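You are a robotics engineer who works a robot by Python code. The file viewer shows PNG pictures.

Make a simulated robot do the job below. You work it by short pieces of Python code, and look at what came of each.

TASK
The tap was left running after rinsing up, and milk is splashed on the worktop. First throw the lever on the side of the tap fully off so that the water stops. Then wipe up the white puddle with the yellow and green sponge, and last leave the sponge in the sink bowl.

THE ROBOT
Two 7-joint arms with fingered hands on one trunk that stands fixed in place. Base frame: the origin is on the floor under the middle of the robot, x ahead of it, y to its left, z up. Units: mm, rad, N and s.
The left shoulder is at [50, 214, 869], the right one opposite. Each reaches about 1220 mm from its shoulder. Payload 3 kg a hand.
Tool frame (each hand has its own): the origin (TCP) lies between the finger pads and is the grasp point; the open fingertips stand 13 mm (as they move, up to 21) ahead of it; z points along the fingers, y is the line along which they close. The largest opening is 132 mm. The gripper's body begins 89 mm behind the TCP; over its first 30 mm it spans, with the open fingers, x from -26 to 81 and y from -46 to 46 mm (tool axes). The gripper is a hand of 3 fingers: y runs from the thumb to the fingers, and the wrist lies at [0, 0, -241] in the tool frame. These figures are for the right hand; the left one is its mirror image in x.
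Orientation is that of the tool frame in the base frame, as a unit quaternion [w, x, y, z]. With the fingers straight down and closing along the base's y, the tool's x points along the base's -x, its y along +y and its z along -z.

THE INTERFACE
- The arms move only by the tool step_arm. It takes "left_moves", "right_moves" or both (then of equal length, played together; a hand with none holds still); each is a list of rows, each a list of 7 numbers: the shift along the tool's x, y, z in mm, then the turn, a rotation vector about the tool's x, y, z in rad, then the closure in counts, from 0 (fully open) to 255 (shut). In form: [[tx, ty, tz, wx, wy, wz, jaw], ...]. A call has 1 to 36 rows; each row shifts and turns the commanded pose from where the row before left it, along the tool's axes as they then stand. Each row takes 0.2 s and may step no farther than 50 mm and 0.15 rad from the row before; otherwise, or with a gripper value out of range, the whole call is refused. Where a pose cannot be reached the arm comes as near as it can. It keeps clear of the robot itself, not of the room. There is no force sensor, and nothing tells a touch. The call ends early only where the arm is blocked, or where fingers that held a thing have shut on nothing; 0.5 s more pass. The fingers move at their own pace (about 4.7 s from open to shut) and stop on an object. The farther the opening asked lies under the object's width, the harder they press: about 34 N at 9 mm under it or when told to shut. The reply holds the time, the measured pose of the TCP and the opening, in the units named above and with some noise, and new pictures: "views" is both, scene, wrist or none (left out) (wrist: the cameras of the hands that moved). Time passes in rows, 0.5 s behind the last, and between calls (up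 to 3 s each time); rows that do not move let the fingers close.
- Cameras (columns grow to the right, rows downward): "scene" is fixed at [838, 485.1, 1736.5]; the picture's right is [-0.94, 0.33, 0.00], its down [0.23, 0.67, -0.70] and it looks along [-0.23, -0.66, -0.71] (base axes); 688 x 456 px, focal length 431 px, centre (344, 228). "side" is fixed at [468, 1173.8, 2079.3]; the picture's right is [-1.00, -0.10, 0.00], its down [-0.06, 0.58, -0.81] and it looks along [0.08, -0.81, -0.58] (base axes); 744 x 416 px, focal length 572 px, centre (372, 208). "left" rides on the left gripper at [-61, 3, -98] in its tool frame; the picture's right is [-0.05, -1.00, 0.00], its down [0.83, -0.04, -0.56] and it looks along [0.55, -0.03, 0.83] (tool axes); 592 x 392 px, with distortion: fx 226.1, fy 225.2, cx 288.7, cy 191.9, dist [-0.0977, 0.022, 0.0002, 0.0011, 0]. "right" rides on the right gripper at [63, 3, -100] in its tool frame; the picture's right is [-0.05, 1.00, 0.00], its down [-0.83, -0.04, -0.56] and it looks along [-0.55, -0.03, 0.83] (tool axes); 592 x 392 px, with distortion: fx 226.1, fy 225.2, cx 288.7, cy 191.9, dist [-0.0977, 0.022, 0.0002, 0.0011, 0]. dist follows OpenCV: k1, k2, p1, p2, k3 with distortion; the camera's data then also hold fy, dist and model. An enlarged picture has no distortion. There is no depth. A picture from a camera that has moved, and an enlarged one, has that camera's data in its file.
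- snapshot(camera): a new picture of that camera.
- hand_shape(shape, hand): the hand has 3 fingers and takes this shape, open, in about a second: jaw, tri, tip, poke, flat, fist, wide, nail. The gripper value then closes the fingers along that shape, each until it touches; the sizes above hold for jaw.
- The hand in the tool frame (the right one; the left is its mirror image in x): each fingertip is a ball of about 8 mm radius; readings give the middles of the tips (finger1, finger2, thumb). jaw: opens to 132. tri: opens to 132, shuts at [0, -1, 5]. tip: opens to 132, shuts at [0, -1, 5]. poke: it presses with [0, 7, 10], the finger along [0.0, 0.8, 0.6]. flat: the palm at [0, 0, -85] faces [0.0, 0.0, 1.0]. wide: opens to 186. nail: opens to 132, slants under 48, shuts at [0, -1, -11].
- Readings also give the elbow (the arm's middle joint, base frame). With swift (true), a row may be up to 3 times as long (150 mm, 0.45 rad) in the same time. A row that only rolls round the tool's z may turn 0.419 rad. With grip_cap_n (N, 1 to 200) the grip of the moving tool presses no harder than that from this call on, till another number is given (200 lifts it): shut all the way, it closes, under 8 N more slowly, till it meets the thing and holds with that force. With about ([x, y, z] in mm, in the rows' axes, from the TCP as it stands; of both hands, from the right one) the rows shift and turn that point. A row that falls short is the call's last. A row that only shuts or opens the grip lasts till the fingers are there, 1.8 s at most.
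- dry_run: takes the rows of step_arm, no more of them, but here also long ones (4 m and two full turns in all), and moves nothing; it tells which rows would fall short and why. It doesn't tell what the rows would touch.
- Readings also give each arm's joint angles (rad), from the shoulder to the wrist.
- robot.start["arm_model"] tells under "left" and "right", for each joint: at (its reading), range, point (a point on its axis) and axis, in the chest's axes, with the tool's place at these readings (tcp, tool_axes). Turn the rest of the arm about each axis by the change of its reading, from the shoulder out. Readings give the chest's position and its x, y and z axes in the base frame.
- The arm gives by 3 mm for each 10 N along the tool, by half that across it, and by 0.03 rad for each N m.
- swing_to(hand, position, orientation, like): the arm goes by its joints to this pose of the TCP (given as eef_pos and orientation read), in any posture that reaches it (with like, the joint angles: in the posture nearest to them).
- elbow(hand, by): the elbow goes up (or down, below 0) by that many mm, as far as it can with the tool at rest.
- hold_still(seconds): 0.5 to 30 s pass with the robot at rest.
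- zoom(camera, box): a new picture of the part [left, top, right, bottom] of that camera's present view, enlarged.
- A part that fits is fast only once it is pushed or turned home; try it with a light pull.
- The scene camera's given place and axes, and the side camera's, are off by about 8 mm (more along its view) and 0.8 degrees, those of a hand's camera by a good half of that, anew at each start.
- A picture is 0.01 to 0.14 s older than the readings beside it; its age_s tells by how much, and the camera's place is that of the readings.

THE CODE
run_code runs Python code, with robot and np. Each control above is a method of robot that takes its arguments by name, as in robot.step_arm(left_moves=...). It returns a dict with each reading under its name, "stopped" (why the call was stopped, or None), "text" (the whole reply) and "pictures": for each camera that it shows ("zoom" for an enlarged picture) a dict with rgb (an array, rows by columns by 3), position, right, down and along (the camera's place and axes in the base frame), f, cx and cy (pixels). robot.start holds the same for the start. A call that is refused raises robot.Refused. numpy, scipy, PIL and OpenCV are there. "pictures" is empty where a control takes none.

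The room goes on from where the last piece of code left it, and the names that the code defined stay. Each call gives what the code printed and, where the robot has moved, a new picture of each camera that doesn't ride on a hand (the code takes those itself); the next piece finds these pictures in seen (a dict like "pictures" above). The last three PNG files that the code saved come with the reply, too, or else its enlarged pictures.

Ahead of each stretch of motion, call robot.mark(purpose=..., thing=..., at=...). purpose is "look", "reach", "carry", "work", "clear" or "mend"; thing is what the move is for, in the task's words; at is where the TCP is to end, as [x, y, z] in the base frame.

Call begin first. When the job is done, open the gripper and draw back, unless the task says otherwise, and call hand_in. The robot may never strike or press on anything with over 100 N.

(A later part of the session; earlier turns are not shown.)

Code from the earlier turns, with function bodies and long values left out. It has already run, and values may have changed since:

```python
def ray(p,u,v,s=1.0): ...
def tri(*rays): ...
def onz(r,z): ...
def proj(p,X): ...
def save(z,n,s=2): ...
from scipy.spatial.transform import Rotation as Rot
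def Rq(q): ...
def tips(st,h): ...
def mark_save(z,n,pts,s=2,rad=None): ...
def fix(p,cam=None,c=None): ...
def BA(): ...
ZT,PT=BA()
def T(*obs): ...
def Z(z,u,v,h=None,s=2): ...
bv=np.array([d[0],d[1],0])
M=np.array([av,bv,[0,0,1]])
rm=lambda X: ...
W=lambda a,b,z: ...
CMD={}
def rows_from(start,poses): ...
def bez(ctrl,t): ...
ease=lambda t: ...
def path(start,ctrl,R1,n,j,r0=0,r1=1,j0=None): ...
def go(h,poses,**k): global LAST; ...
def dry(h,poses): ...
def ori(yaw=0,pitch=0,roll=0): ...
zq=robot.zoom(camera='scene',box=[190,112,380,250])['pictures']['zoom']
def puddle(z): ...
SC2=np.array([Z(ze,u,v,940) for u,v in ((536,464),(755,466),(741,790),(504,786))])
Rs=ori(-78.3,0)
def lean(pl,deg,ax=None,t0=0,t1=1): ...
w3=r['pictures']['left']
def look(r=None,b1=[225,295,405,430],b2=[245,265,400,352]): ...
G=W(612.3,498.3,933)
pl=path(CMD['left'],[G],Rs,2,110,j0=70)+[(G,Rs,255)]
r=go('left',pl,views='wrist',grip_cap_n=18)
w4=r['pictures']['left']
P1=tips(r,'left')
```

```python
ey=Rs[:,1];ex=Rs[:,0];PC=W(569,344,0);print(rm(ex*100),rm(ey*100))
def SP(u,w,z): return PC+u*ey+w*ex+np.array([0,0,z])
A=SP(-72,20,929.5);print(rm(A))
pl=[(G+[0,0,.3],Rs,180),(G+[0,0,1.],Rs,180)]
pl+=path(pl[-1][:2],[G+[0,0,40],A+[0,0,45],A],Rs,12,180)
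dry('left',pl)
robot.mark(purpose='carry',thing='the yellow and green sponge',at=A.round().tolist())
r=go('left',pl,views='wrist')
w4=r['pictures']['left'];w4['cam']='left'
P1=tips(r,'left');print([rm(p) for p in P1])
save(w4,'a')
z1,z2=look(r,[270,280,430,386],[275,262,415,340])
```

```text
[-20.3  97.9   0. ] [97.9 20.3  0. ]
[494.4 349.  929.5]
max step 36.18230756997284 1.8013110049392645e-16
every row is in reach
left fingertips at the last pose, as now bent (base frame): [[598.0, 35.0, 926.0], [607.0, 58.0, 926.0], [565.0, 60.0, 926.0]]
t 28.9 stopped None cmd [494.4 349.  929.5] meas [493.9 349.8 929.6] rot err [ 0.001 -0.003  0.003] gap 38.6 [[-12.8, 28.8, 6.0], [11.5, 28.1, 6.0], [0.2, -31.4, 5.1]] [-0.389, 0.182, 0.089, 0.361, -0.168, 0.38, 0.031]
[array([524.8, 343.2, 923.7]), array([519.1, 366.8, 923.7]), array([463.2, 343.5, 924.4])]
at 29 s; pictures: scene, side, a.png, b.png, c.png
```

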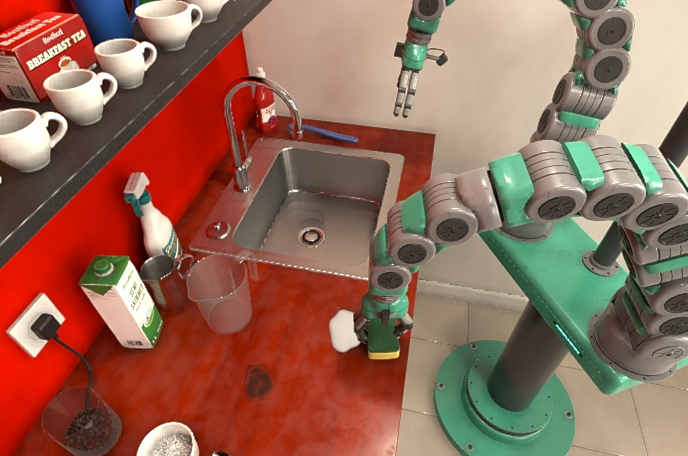

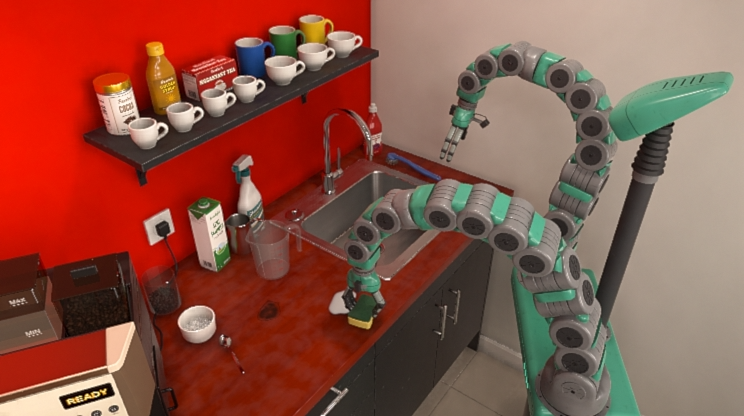

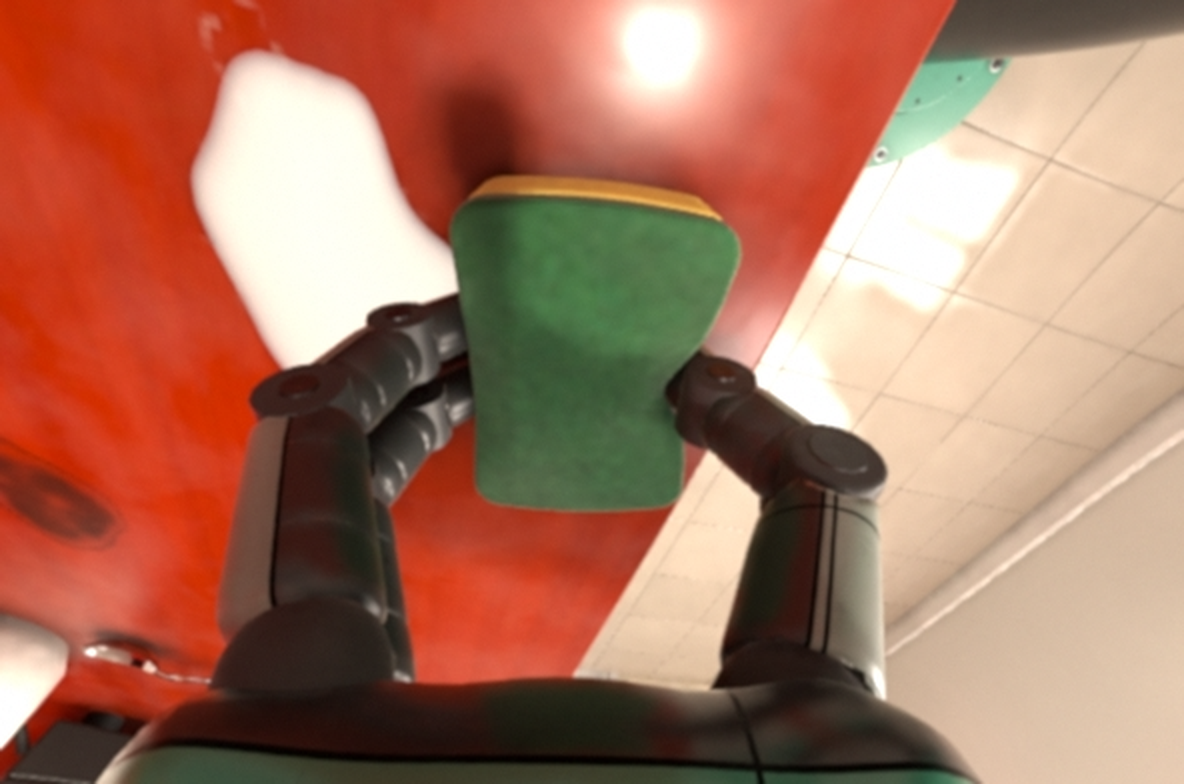

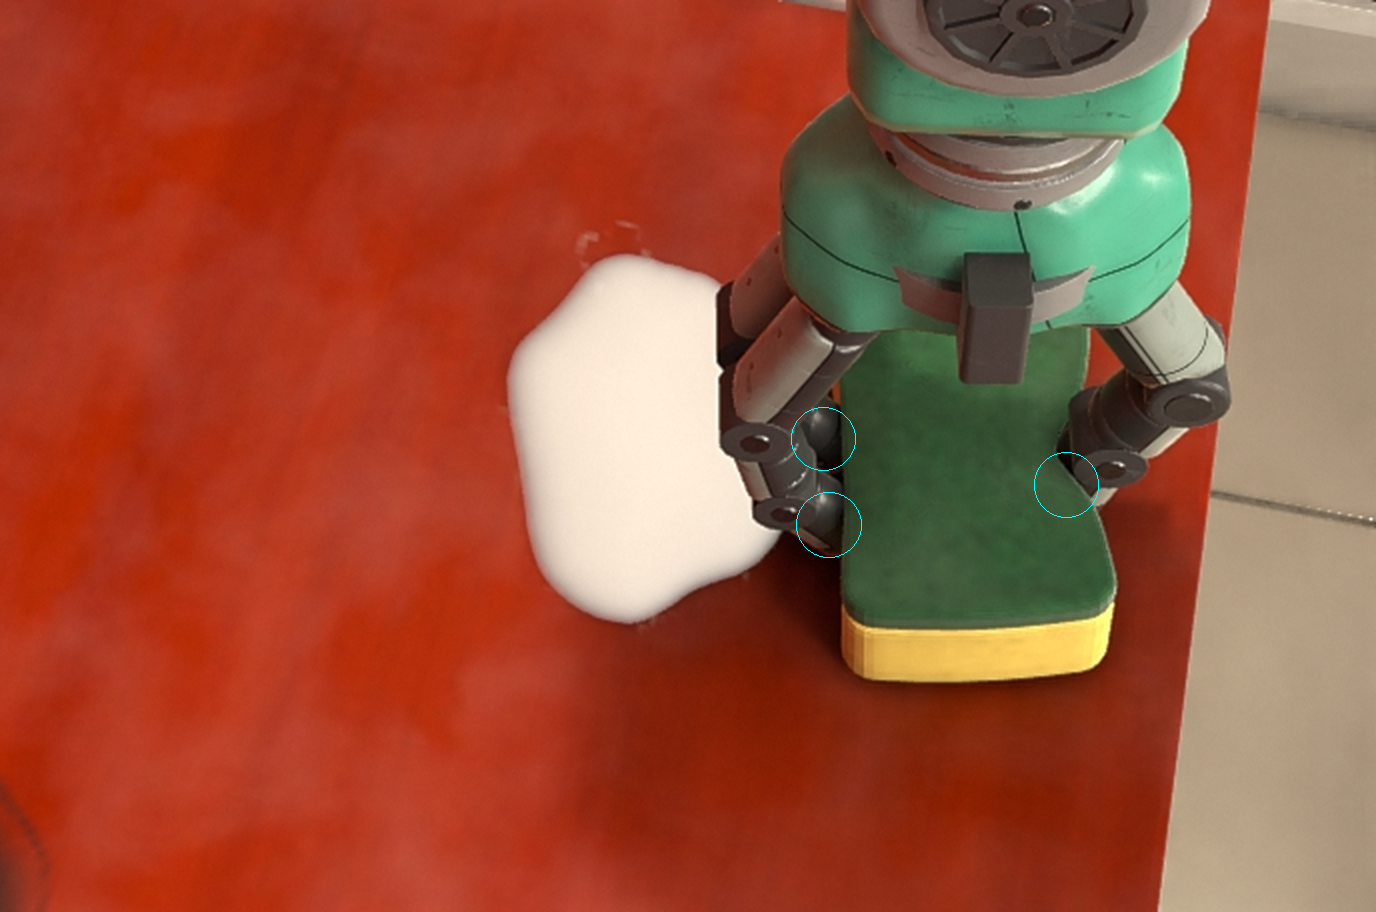

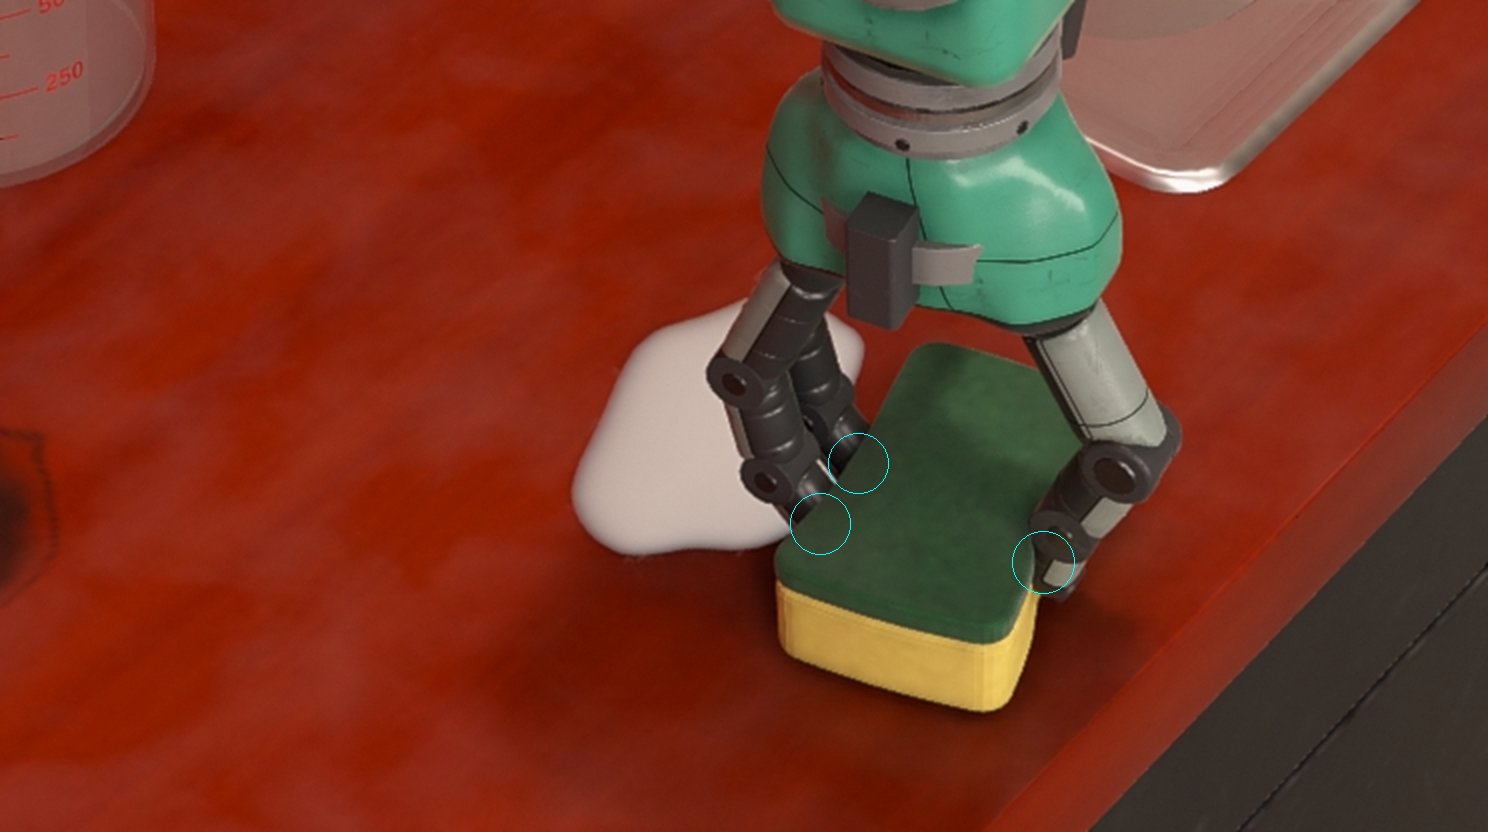

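```python
B=SP(82,20,929.5)
pl=path(CMD['left'],[B],Rs,16,180)
robot.mark(purpose='work',thing='the white puddle',at=B.round().tolist())
r=go('left',pl,views='wrist')
w4=r['pictures']['left'];w4['cam']='left'
save(w4,'a')
z1,z2=look(r,[270,280,430,386],[275,262,415,340])
```

```text
t 32.5 stopped None cmd [645.2 380.2 929.5] meas [646.1 380.7 927.8] rot err [-0.004  0.006 -0.001] gap 39.0 [[-12.1, 28.0, 5.4], [11.4, 27.0, 5.7], [0.2, -31.4, 5.1]] [-0.44, 0.349, 0.091, 0.113, -0.089, 0.548, -0.056]
at 32 s; pictures: scene, side, a.png, b.png, c.png
```

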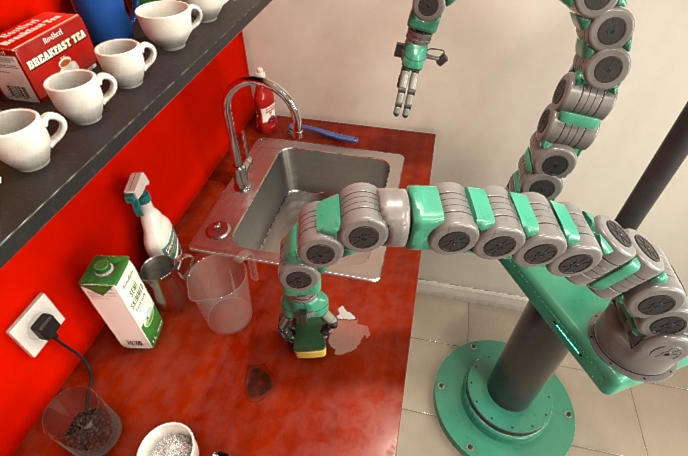

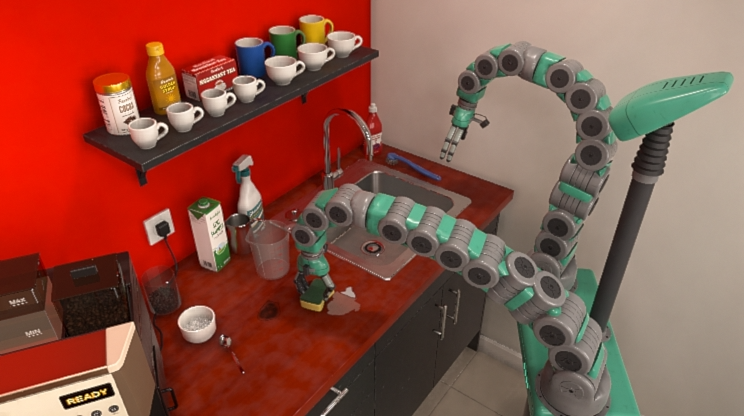

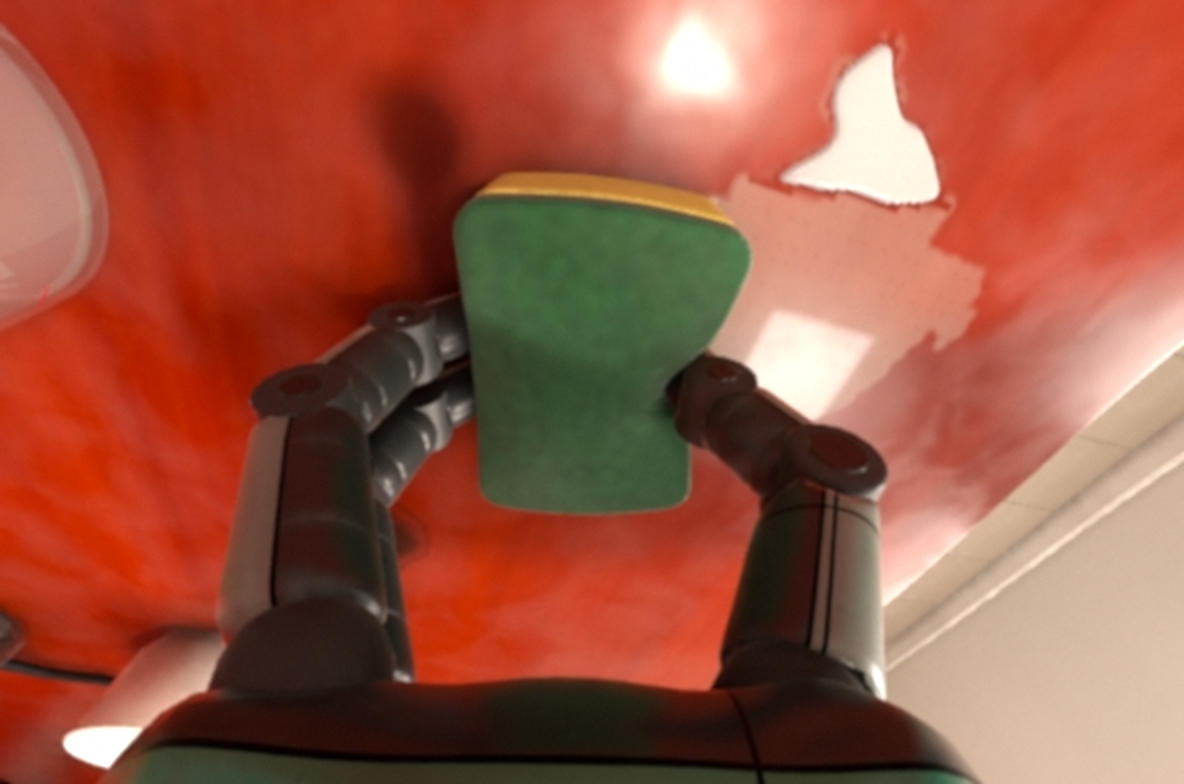

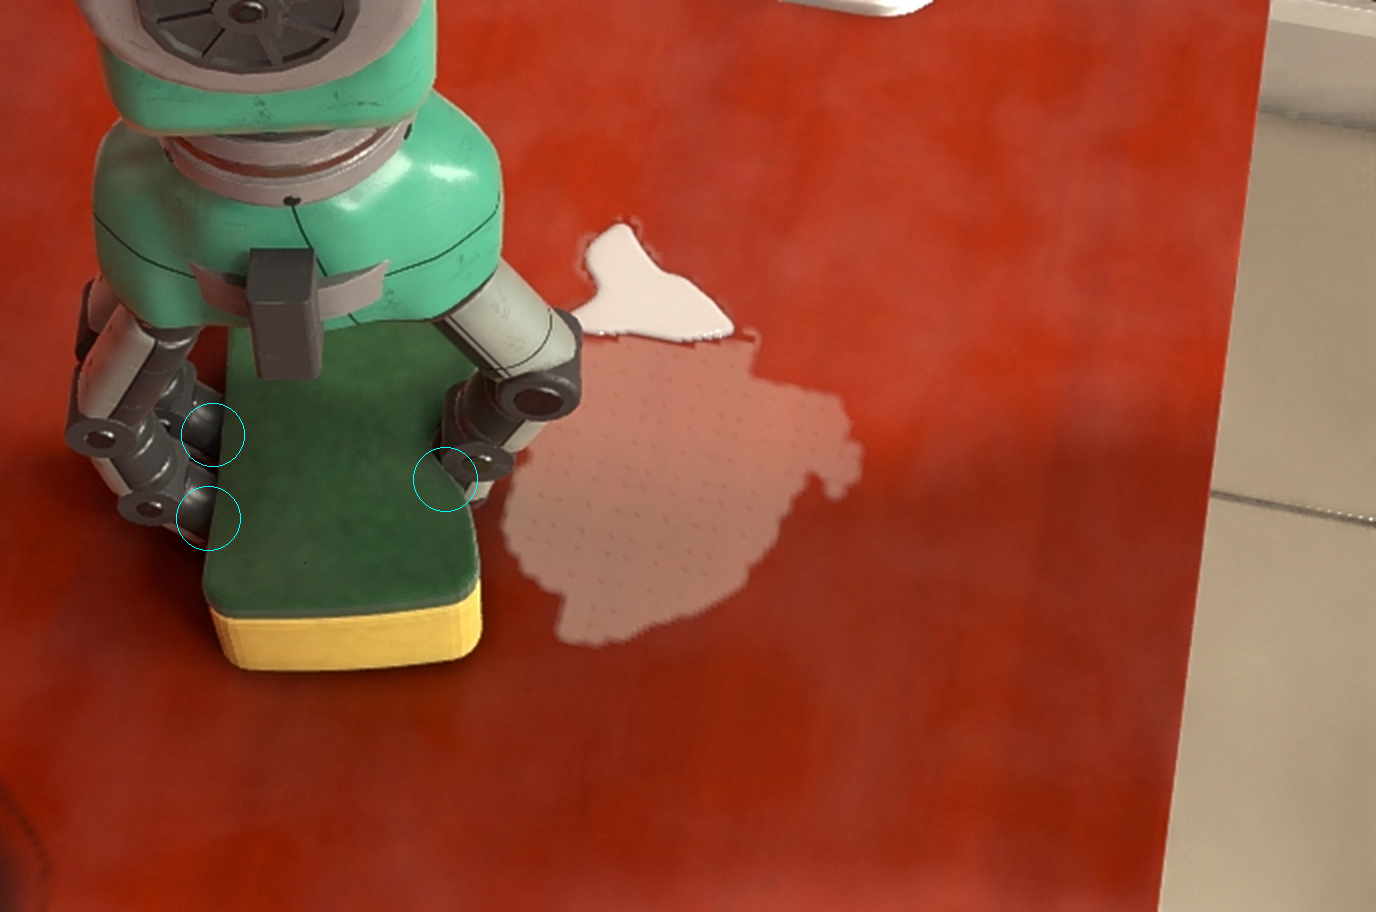

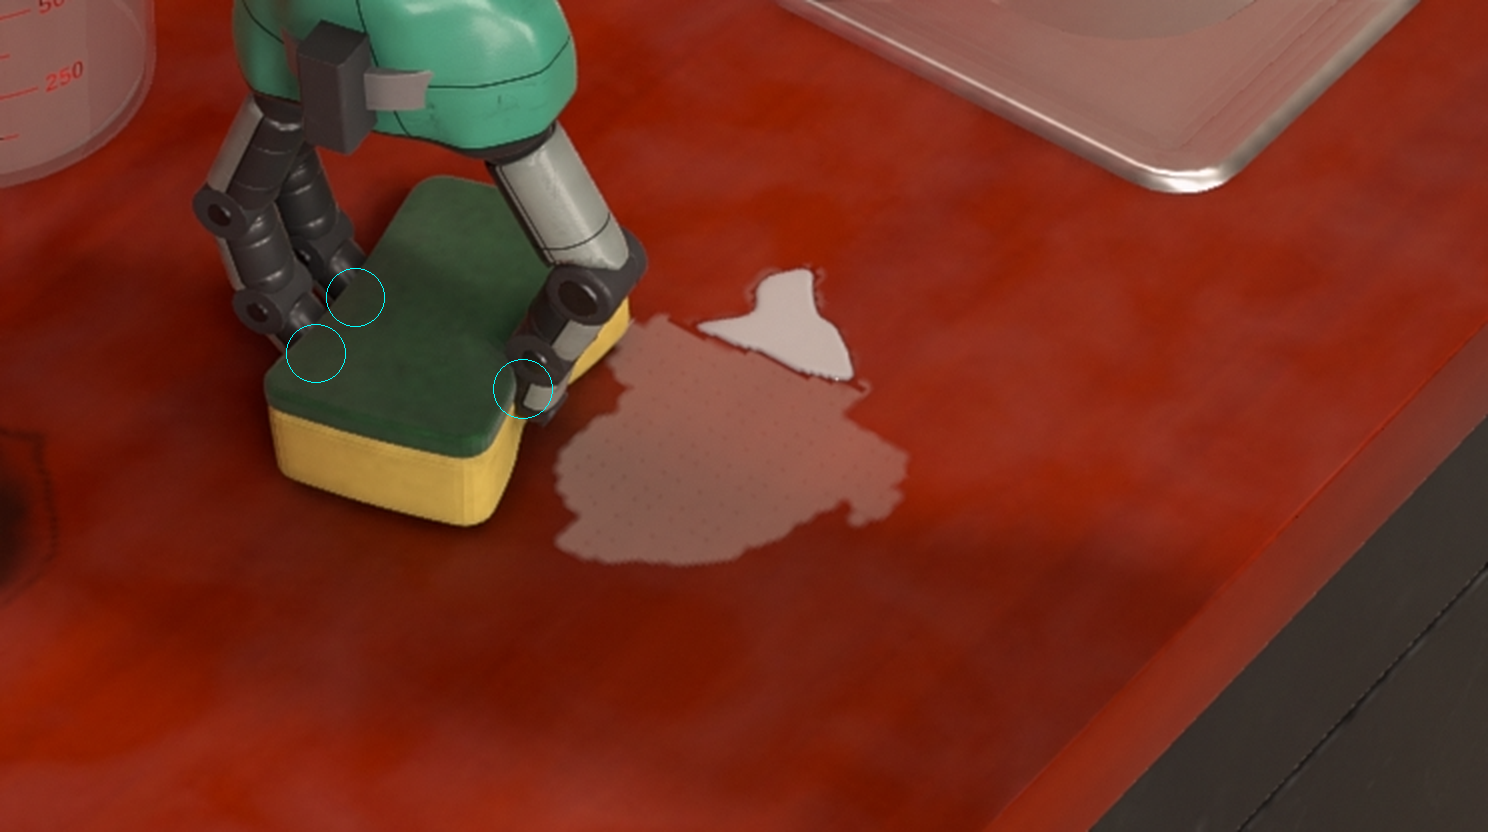

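```python
def uw(z,u,v): X=Z(z,u,v)-PC;return round(X@ey),round(X@ex)
print([uw(z1,*p) for p in ((622,220),(735,330),(860,460),(590,645),(503,520))],uw(z2,620,335))
def poly(start,pts,step,R,j,sm=10):
    Pn=np.array([start]+list(pts));s=np.r_[0,np.cumsum(np.linalg.norm(np.diff(Pn,axis=0),axis=1))]
    ss=np.linspace(0,s[-1],int(s[-1])+1);D=np.array([np.interp(ss,s,Pn[:,k]) for k in range(3)]).T
    from scipy.ndimage import gaussian_filter1d
    pad=4*sm;E=np.vstack([2*D[0]-D[pad:0:-1],D,2*D[-1]-D[-2:-pad-2:-1]]);D=gaussian_filter1d(E,sm,axis=0)[pad:-pad]
    n=int(s[-1]/step)+3;v=np.minimum(1,np.minimum(np.arange(1,n+1),np.arange(n,0,-1))/3.5);c=np.cumsum(v)/v.sum()*s[-1]
    return [(np.array([np.interp(x,ss,D[:,k]) for k in range(3)]),R,j) for x in c]
C=SP(-72,-36,929)
pl=poly(CMD['left'][0],[SP(80,-36,929),C],11,Rs,180);print(len(pl),rm(C))
robot.mark(purpose='work',thing='the white puddle',at=C.round().tolist())
r=go('left',pl,views='wrist')
w4=r['pictures']['left'];w4['cam']='left'
save(w4,'a')
z1,z2=look(r,[270,280,430,386],[275,262,415,340])
```

```text
[(8, -67), (-22, -32), (-53, 6), (15, 59), (37, 24)] (44, -20)
21 [505.8 294.1 929. ]
t 36.9 stopped None cmd [505.8 294.1 929. ] meas [507.1 293.7 929. ] rot err [-0.003 -0.001  0.001] gap 39.0 [[-12.1, 28.0, 5.4], [11.8, 27.8, 6.2], [-0.1, -30.3, 5.5]] [-0.443, 0.185, 0.051, 0.36, -0.093, 0.38, 0.096]
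at 37 s; pictures: scene, side, a.png, b.png, c.png
```

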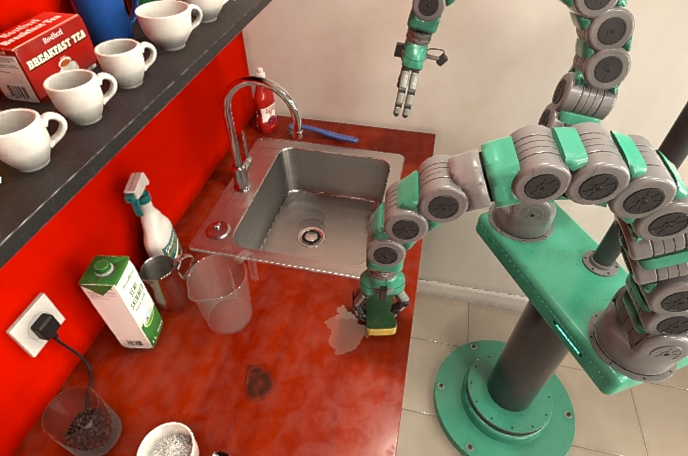

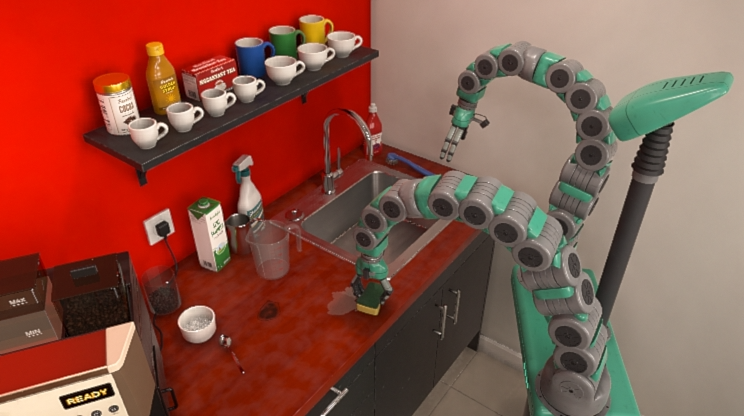

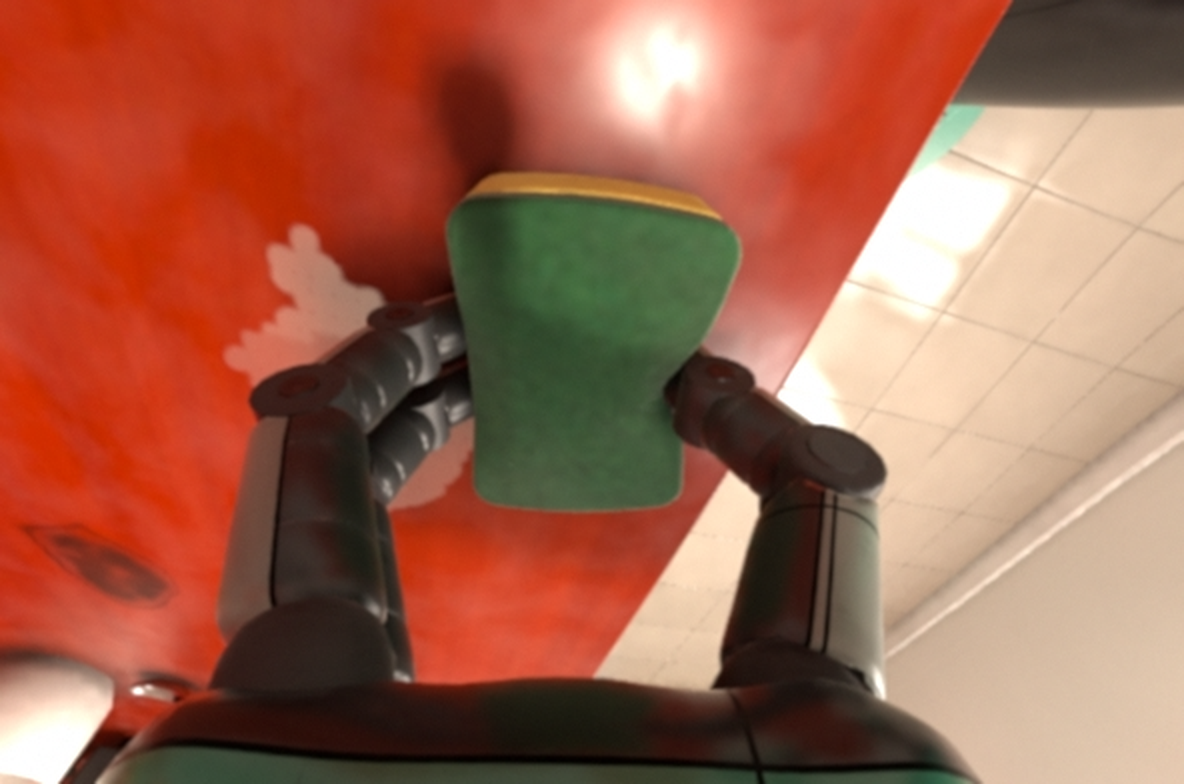

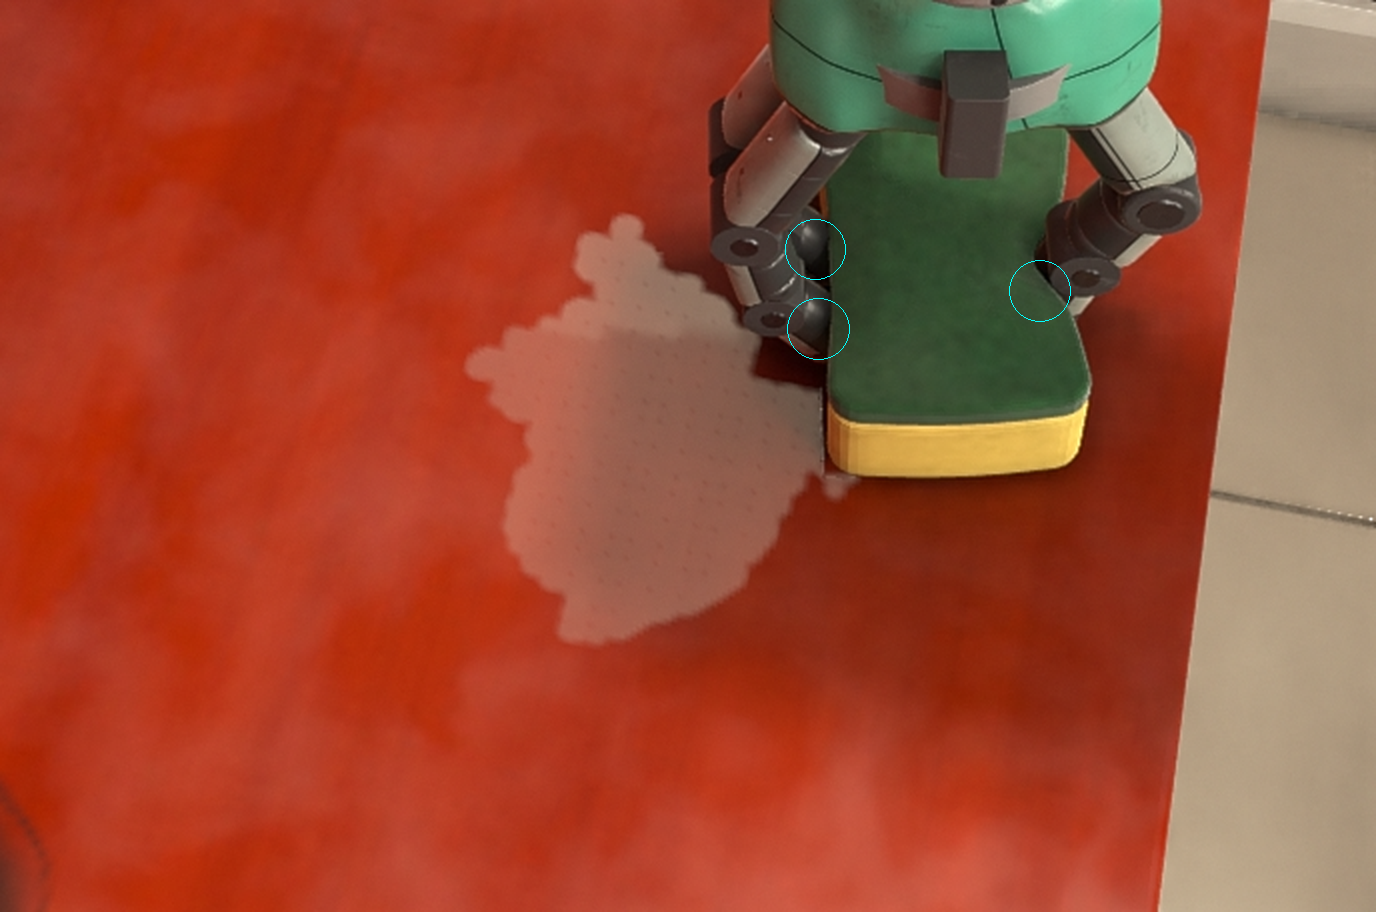

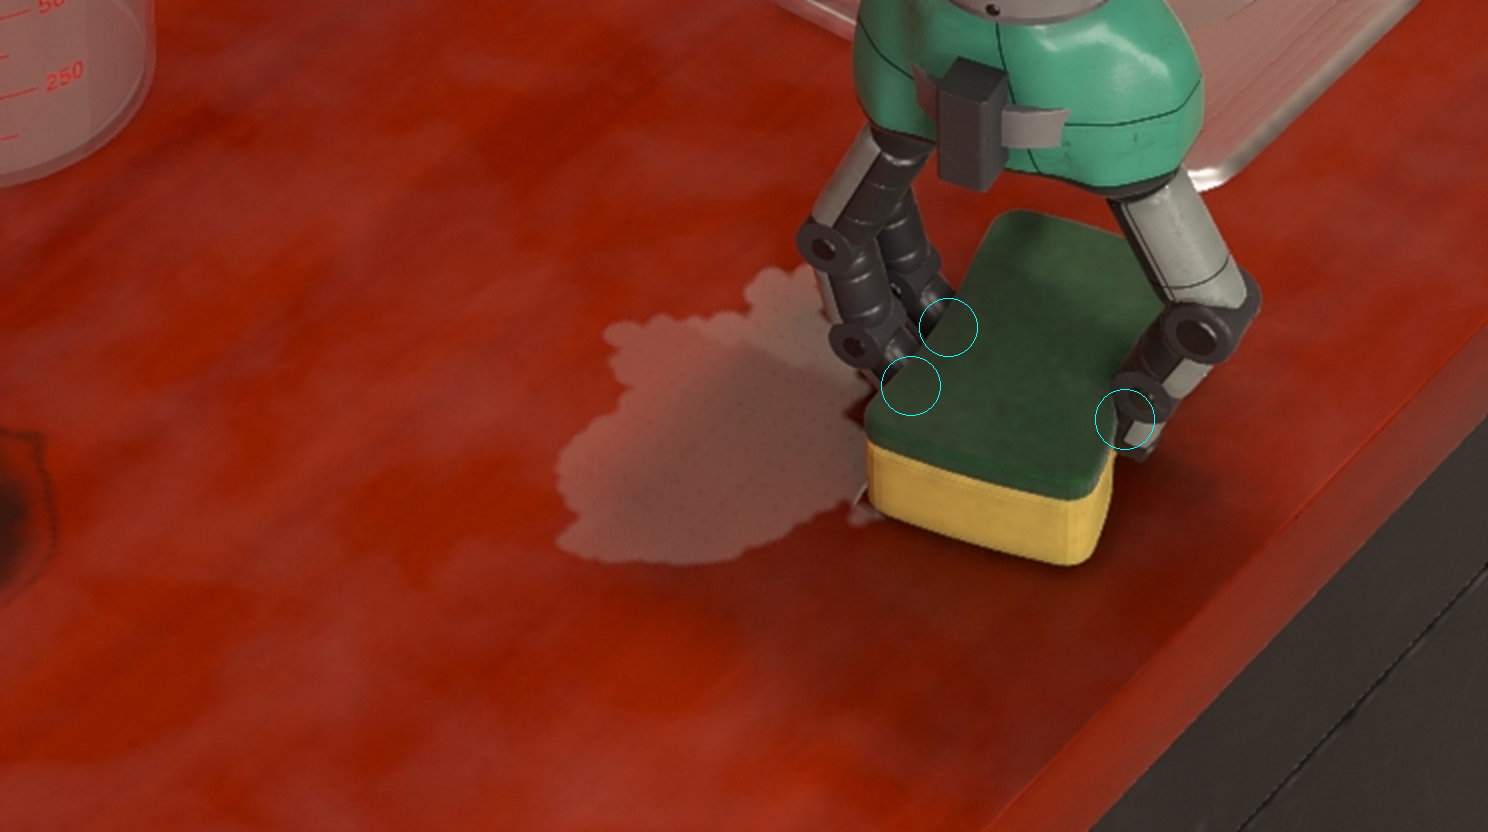

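```python
def film(z):
    im=z['rgb'].astype(float)
    f=lambda u,v:im[v//2-4:v//2+5,u//2-4:u//2+5].mean((0,1)).round(0)
    print('new',f(615,265),'twice',f(545,380),f(650,410),'once',f(540,520),f(650,550),'dry',f(480,480),f(545,270))
film(z1)
r=robot.hold_still(seconds=4);print(r['t'])
z1,z2=look(None,[270,280,430,386],[275,262,415,340]);film(z1)
```

```text
new [169. 116.  97.] twice [188. 102.  81.] [141.  93.  77.] once [185. 101.  80.] [152.  93.  76.] dry [186.  64.  41.] [181.  56.  31.]
40.9
new [155.  95.  78.] twice [183.  87.  66.] [131.  77.  63.] once [178.  86.  66.] [142.  76.  61.] dry [185.  65.  41.] [180.  56.  31.]
at 41 s; pictures: scene, side, b.png, c.png
```

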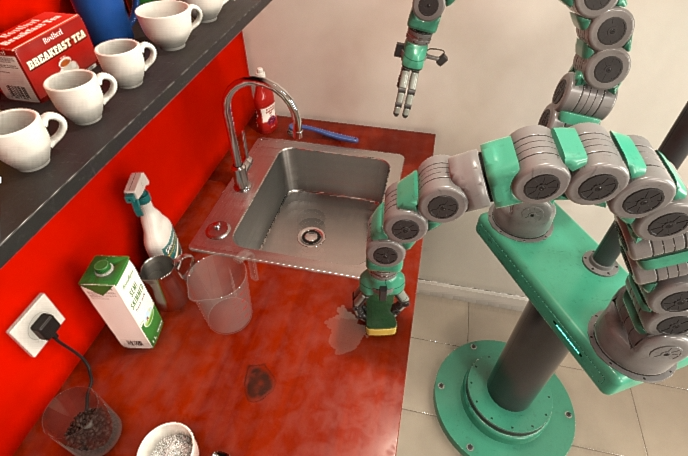

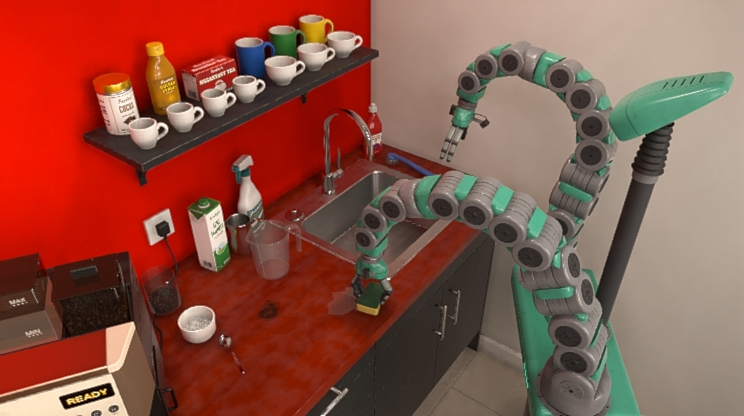

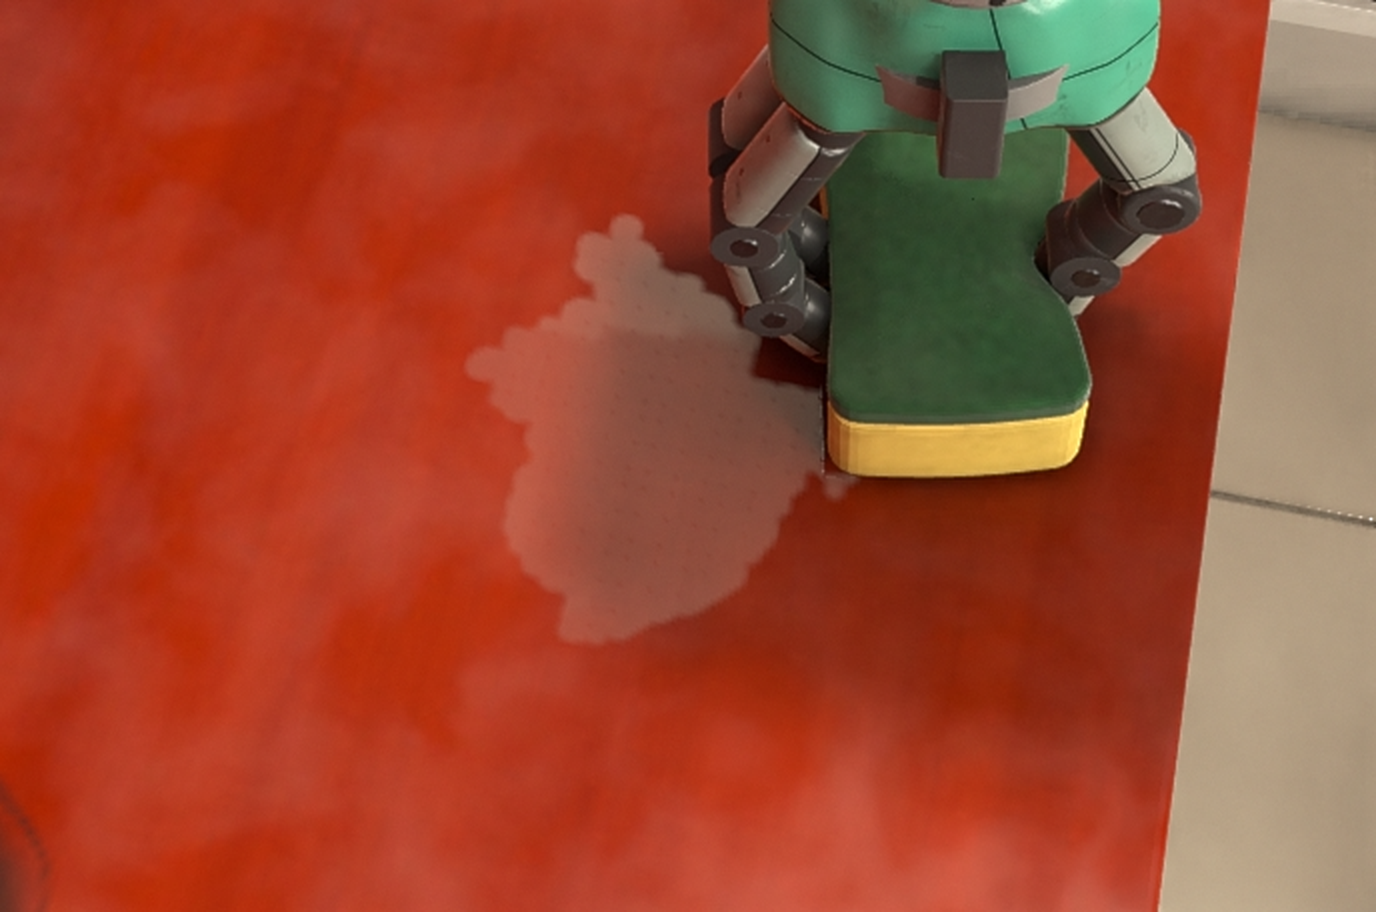

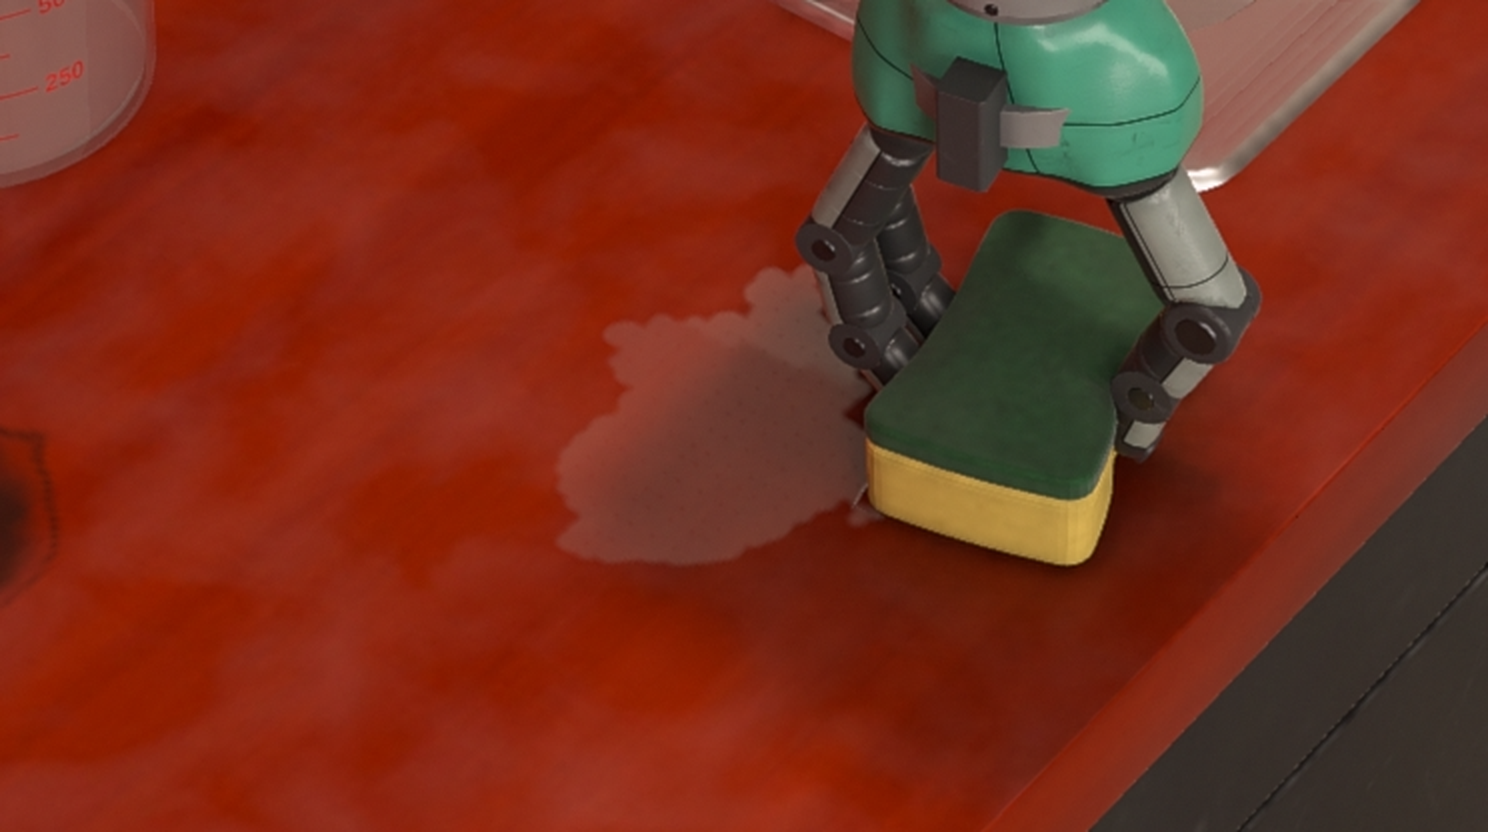

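```python
zr=robot.zoom(camera='right',box=[170,20,470,220])['pictures']['zoom'];zr['cam']='right'
D=W(672,35,764)
mark_save(fix(zr),'a',[PT['drain'],W(672,35,742)],rad=8)
pl=poly(CMD['left'][0],[W(512,285,968),W(660,60,968),W(672,35,920),D],27,Rs,180,sm=16)
print([rm(p[0]).tolist() for p in pl]);dry('left',pl)
```

```text
[[507.0, 292.3, 936.3], [509.8, 288.3, 950.1], [516.6, 278.0, 964.1], [529.8, 257.9, 967.9], [544.5, 235.6, 968.0], [559.2, 213.2, 968.0], [574.0, 190.8, 968.0], [588.7, 168.4, 968.0], [603.5, 145.9, 968.0], [618.2, 123.5, 968.0], [633.0, 101.1, 968.0], [647.5, 78.9, 967.5], [659.5, 59.7, 960.3], [666.6, 46.2, 940.7], [670.9, 37.3, 916.6], [672.0, 35.1, 890.5], [672.0, 35.0, 863.7], [672.0, 35.0, 836.8], [672.0, 35.0, 810.0], [672.0, 35.0, 787.0], [672.0, 35.0, 771.7], [672.0, 35.0, 764.0]]
max step 26.83072354583885 0.0
every row is in reach
left fingertips at the last pose, as now bent (base frame): [[618.0, -335.0, 758.0], [626.0, -312.0, 758.0], [567.0, -304.0, 759.0]]
at 41 s; pictures: scene, side, a.png
```

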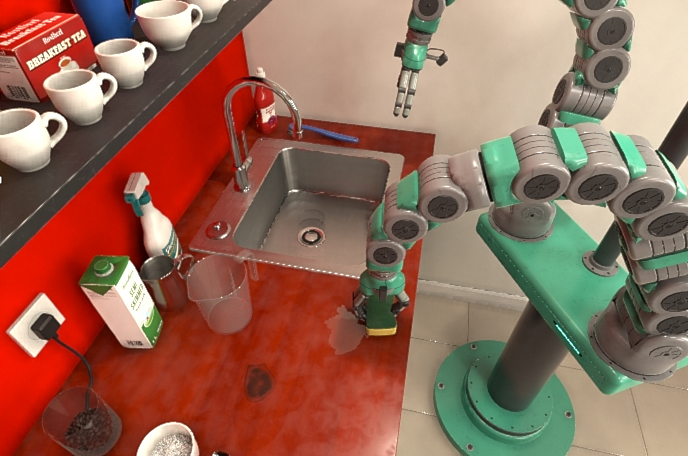

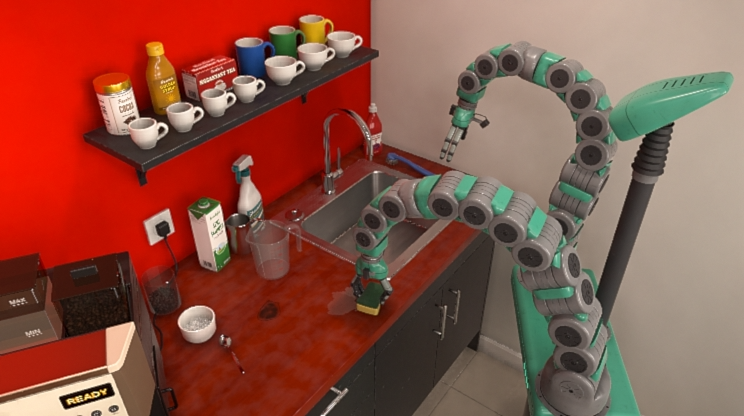

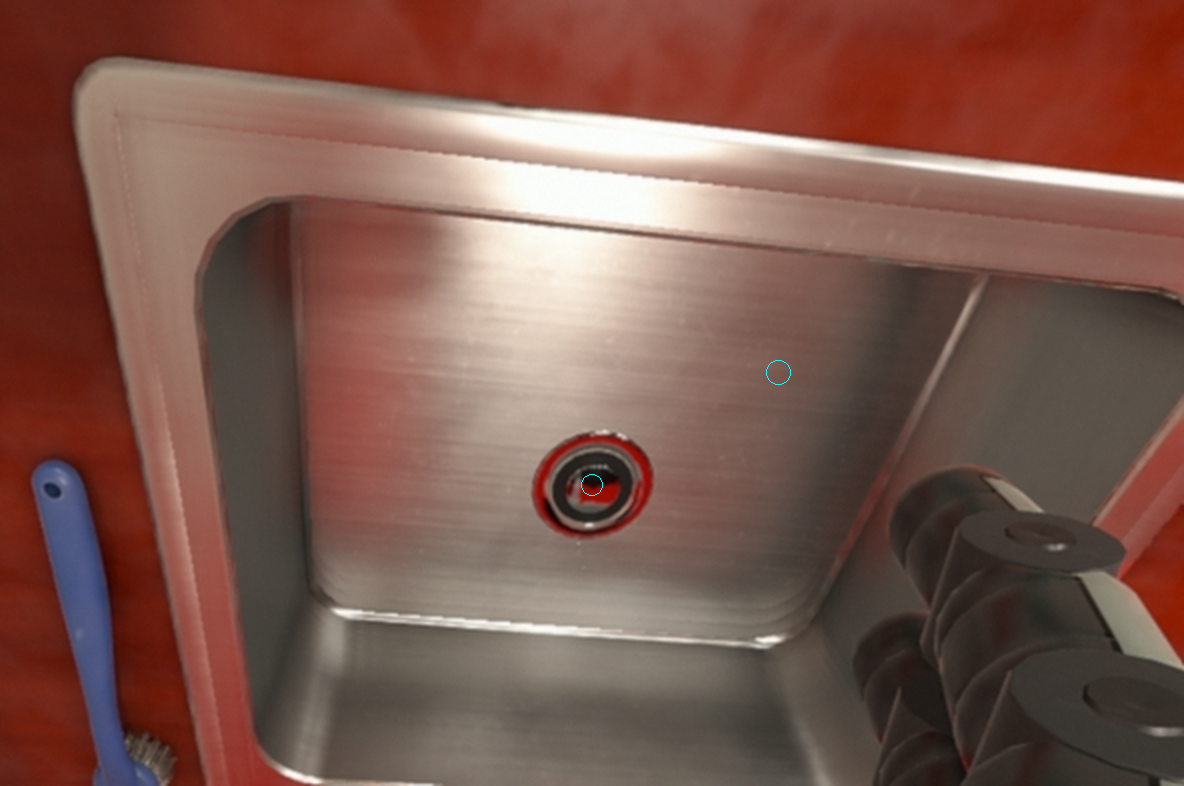

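```python
(o1,d1),(o2,d2)=ray(fix(zr),305,450,2),ray(fix(zq),900,538,2)
o1,d1,o2,d2=[M@v for v in (o1,d1,o2,d2)]
t=np.linalg.solve(np.array([d1[1:],-d2[1:]]).T,(o2-o1)[1:]);edge=o1+t[0]*d1;print('floor edge',edge)
zfl=float(np.clip((739.6+edge[2])/2,740,750));D=W(672,30,zfl+22);print(rm(D))
pl=poly(CMD['left'][0],[W(512,285,968),W(660,58,968),W(672,30,920),D],27,Rs,180,sm=16)
robot.mark(purpose='carry',thing='the yellow and green sponge',at=D.round().tolist())
r=go('left',pl,views='wrist')
w4=r['pictures']['left'];w4['cam']='left'
save(w4,'a')
zs=robot.zoom(camera='right',box=[300,60,440,160])['pictures']['zoom'];zs['cam']='right';save(zs,'c')
z1=robot.zoom(camera='scene',box=[270,280,430,386])['pictures']['zoom'];z1['cam']='scene';save(z1,'b')
```

```text
floor edge [ 761.935 -287.307  739.081]
[672.  30. 762.]
t 45.7 stopped None cmd [672.  30. 762.] meas [673.5  30.3 761.5] rot err [-0.001  0.003  0.003] gap 39.3 [[-12.1, 28.0, 5.4], [11.8, 27.8, 6.2], [0.3, -31.5, 5.0]] [-0.693, 0.426, -0.058, 0.126, 0.037, 0.454, 0.463]
at 46 s; pictures: scene, side, a.png, c.png, b.png
```

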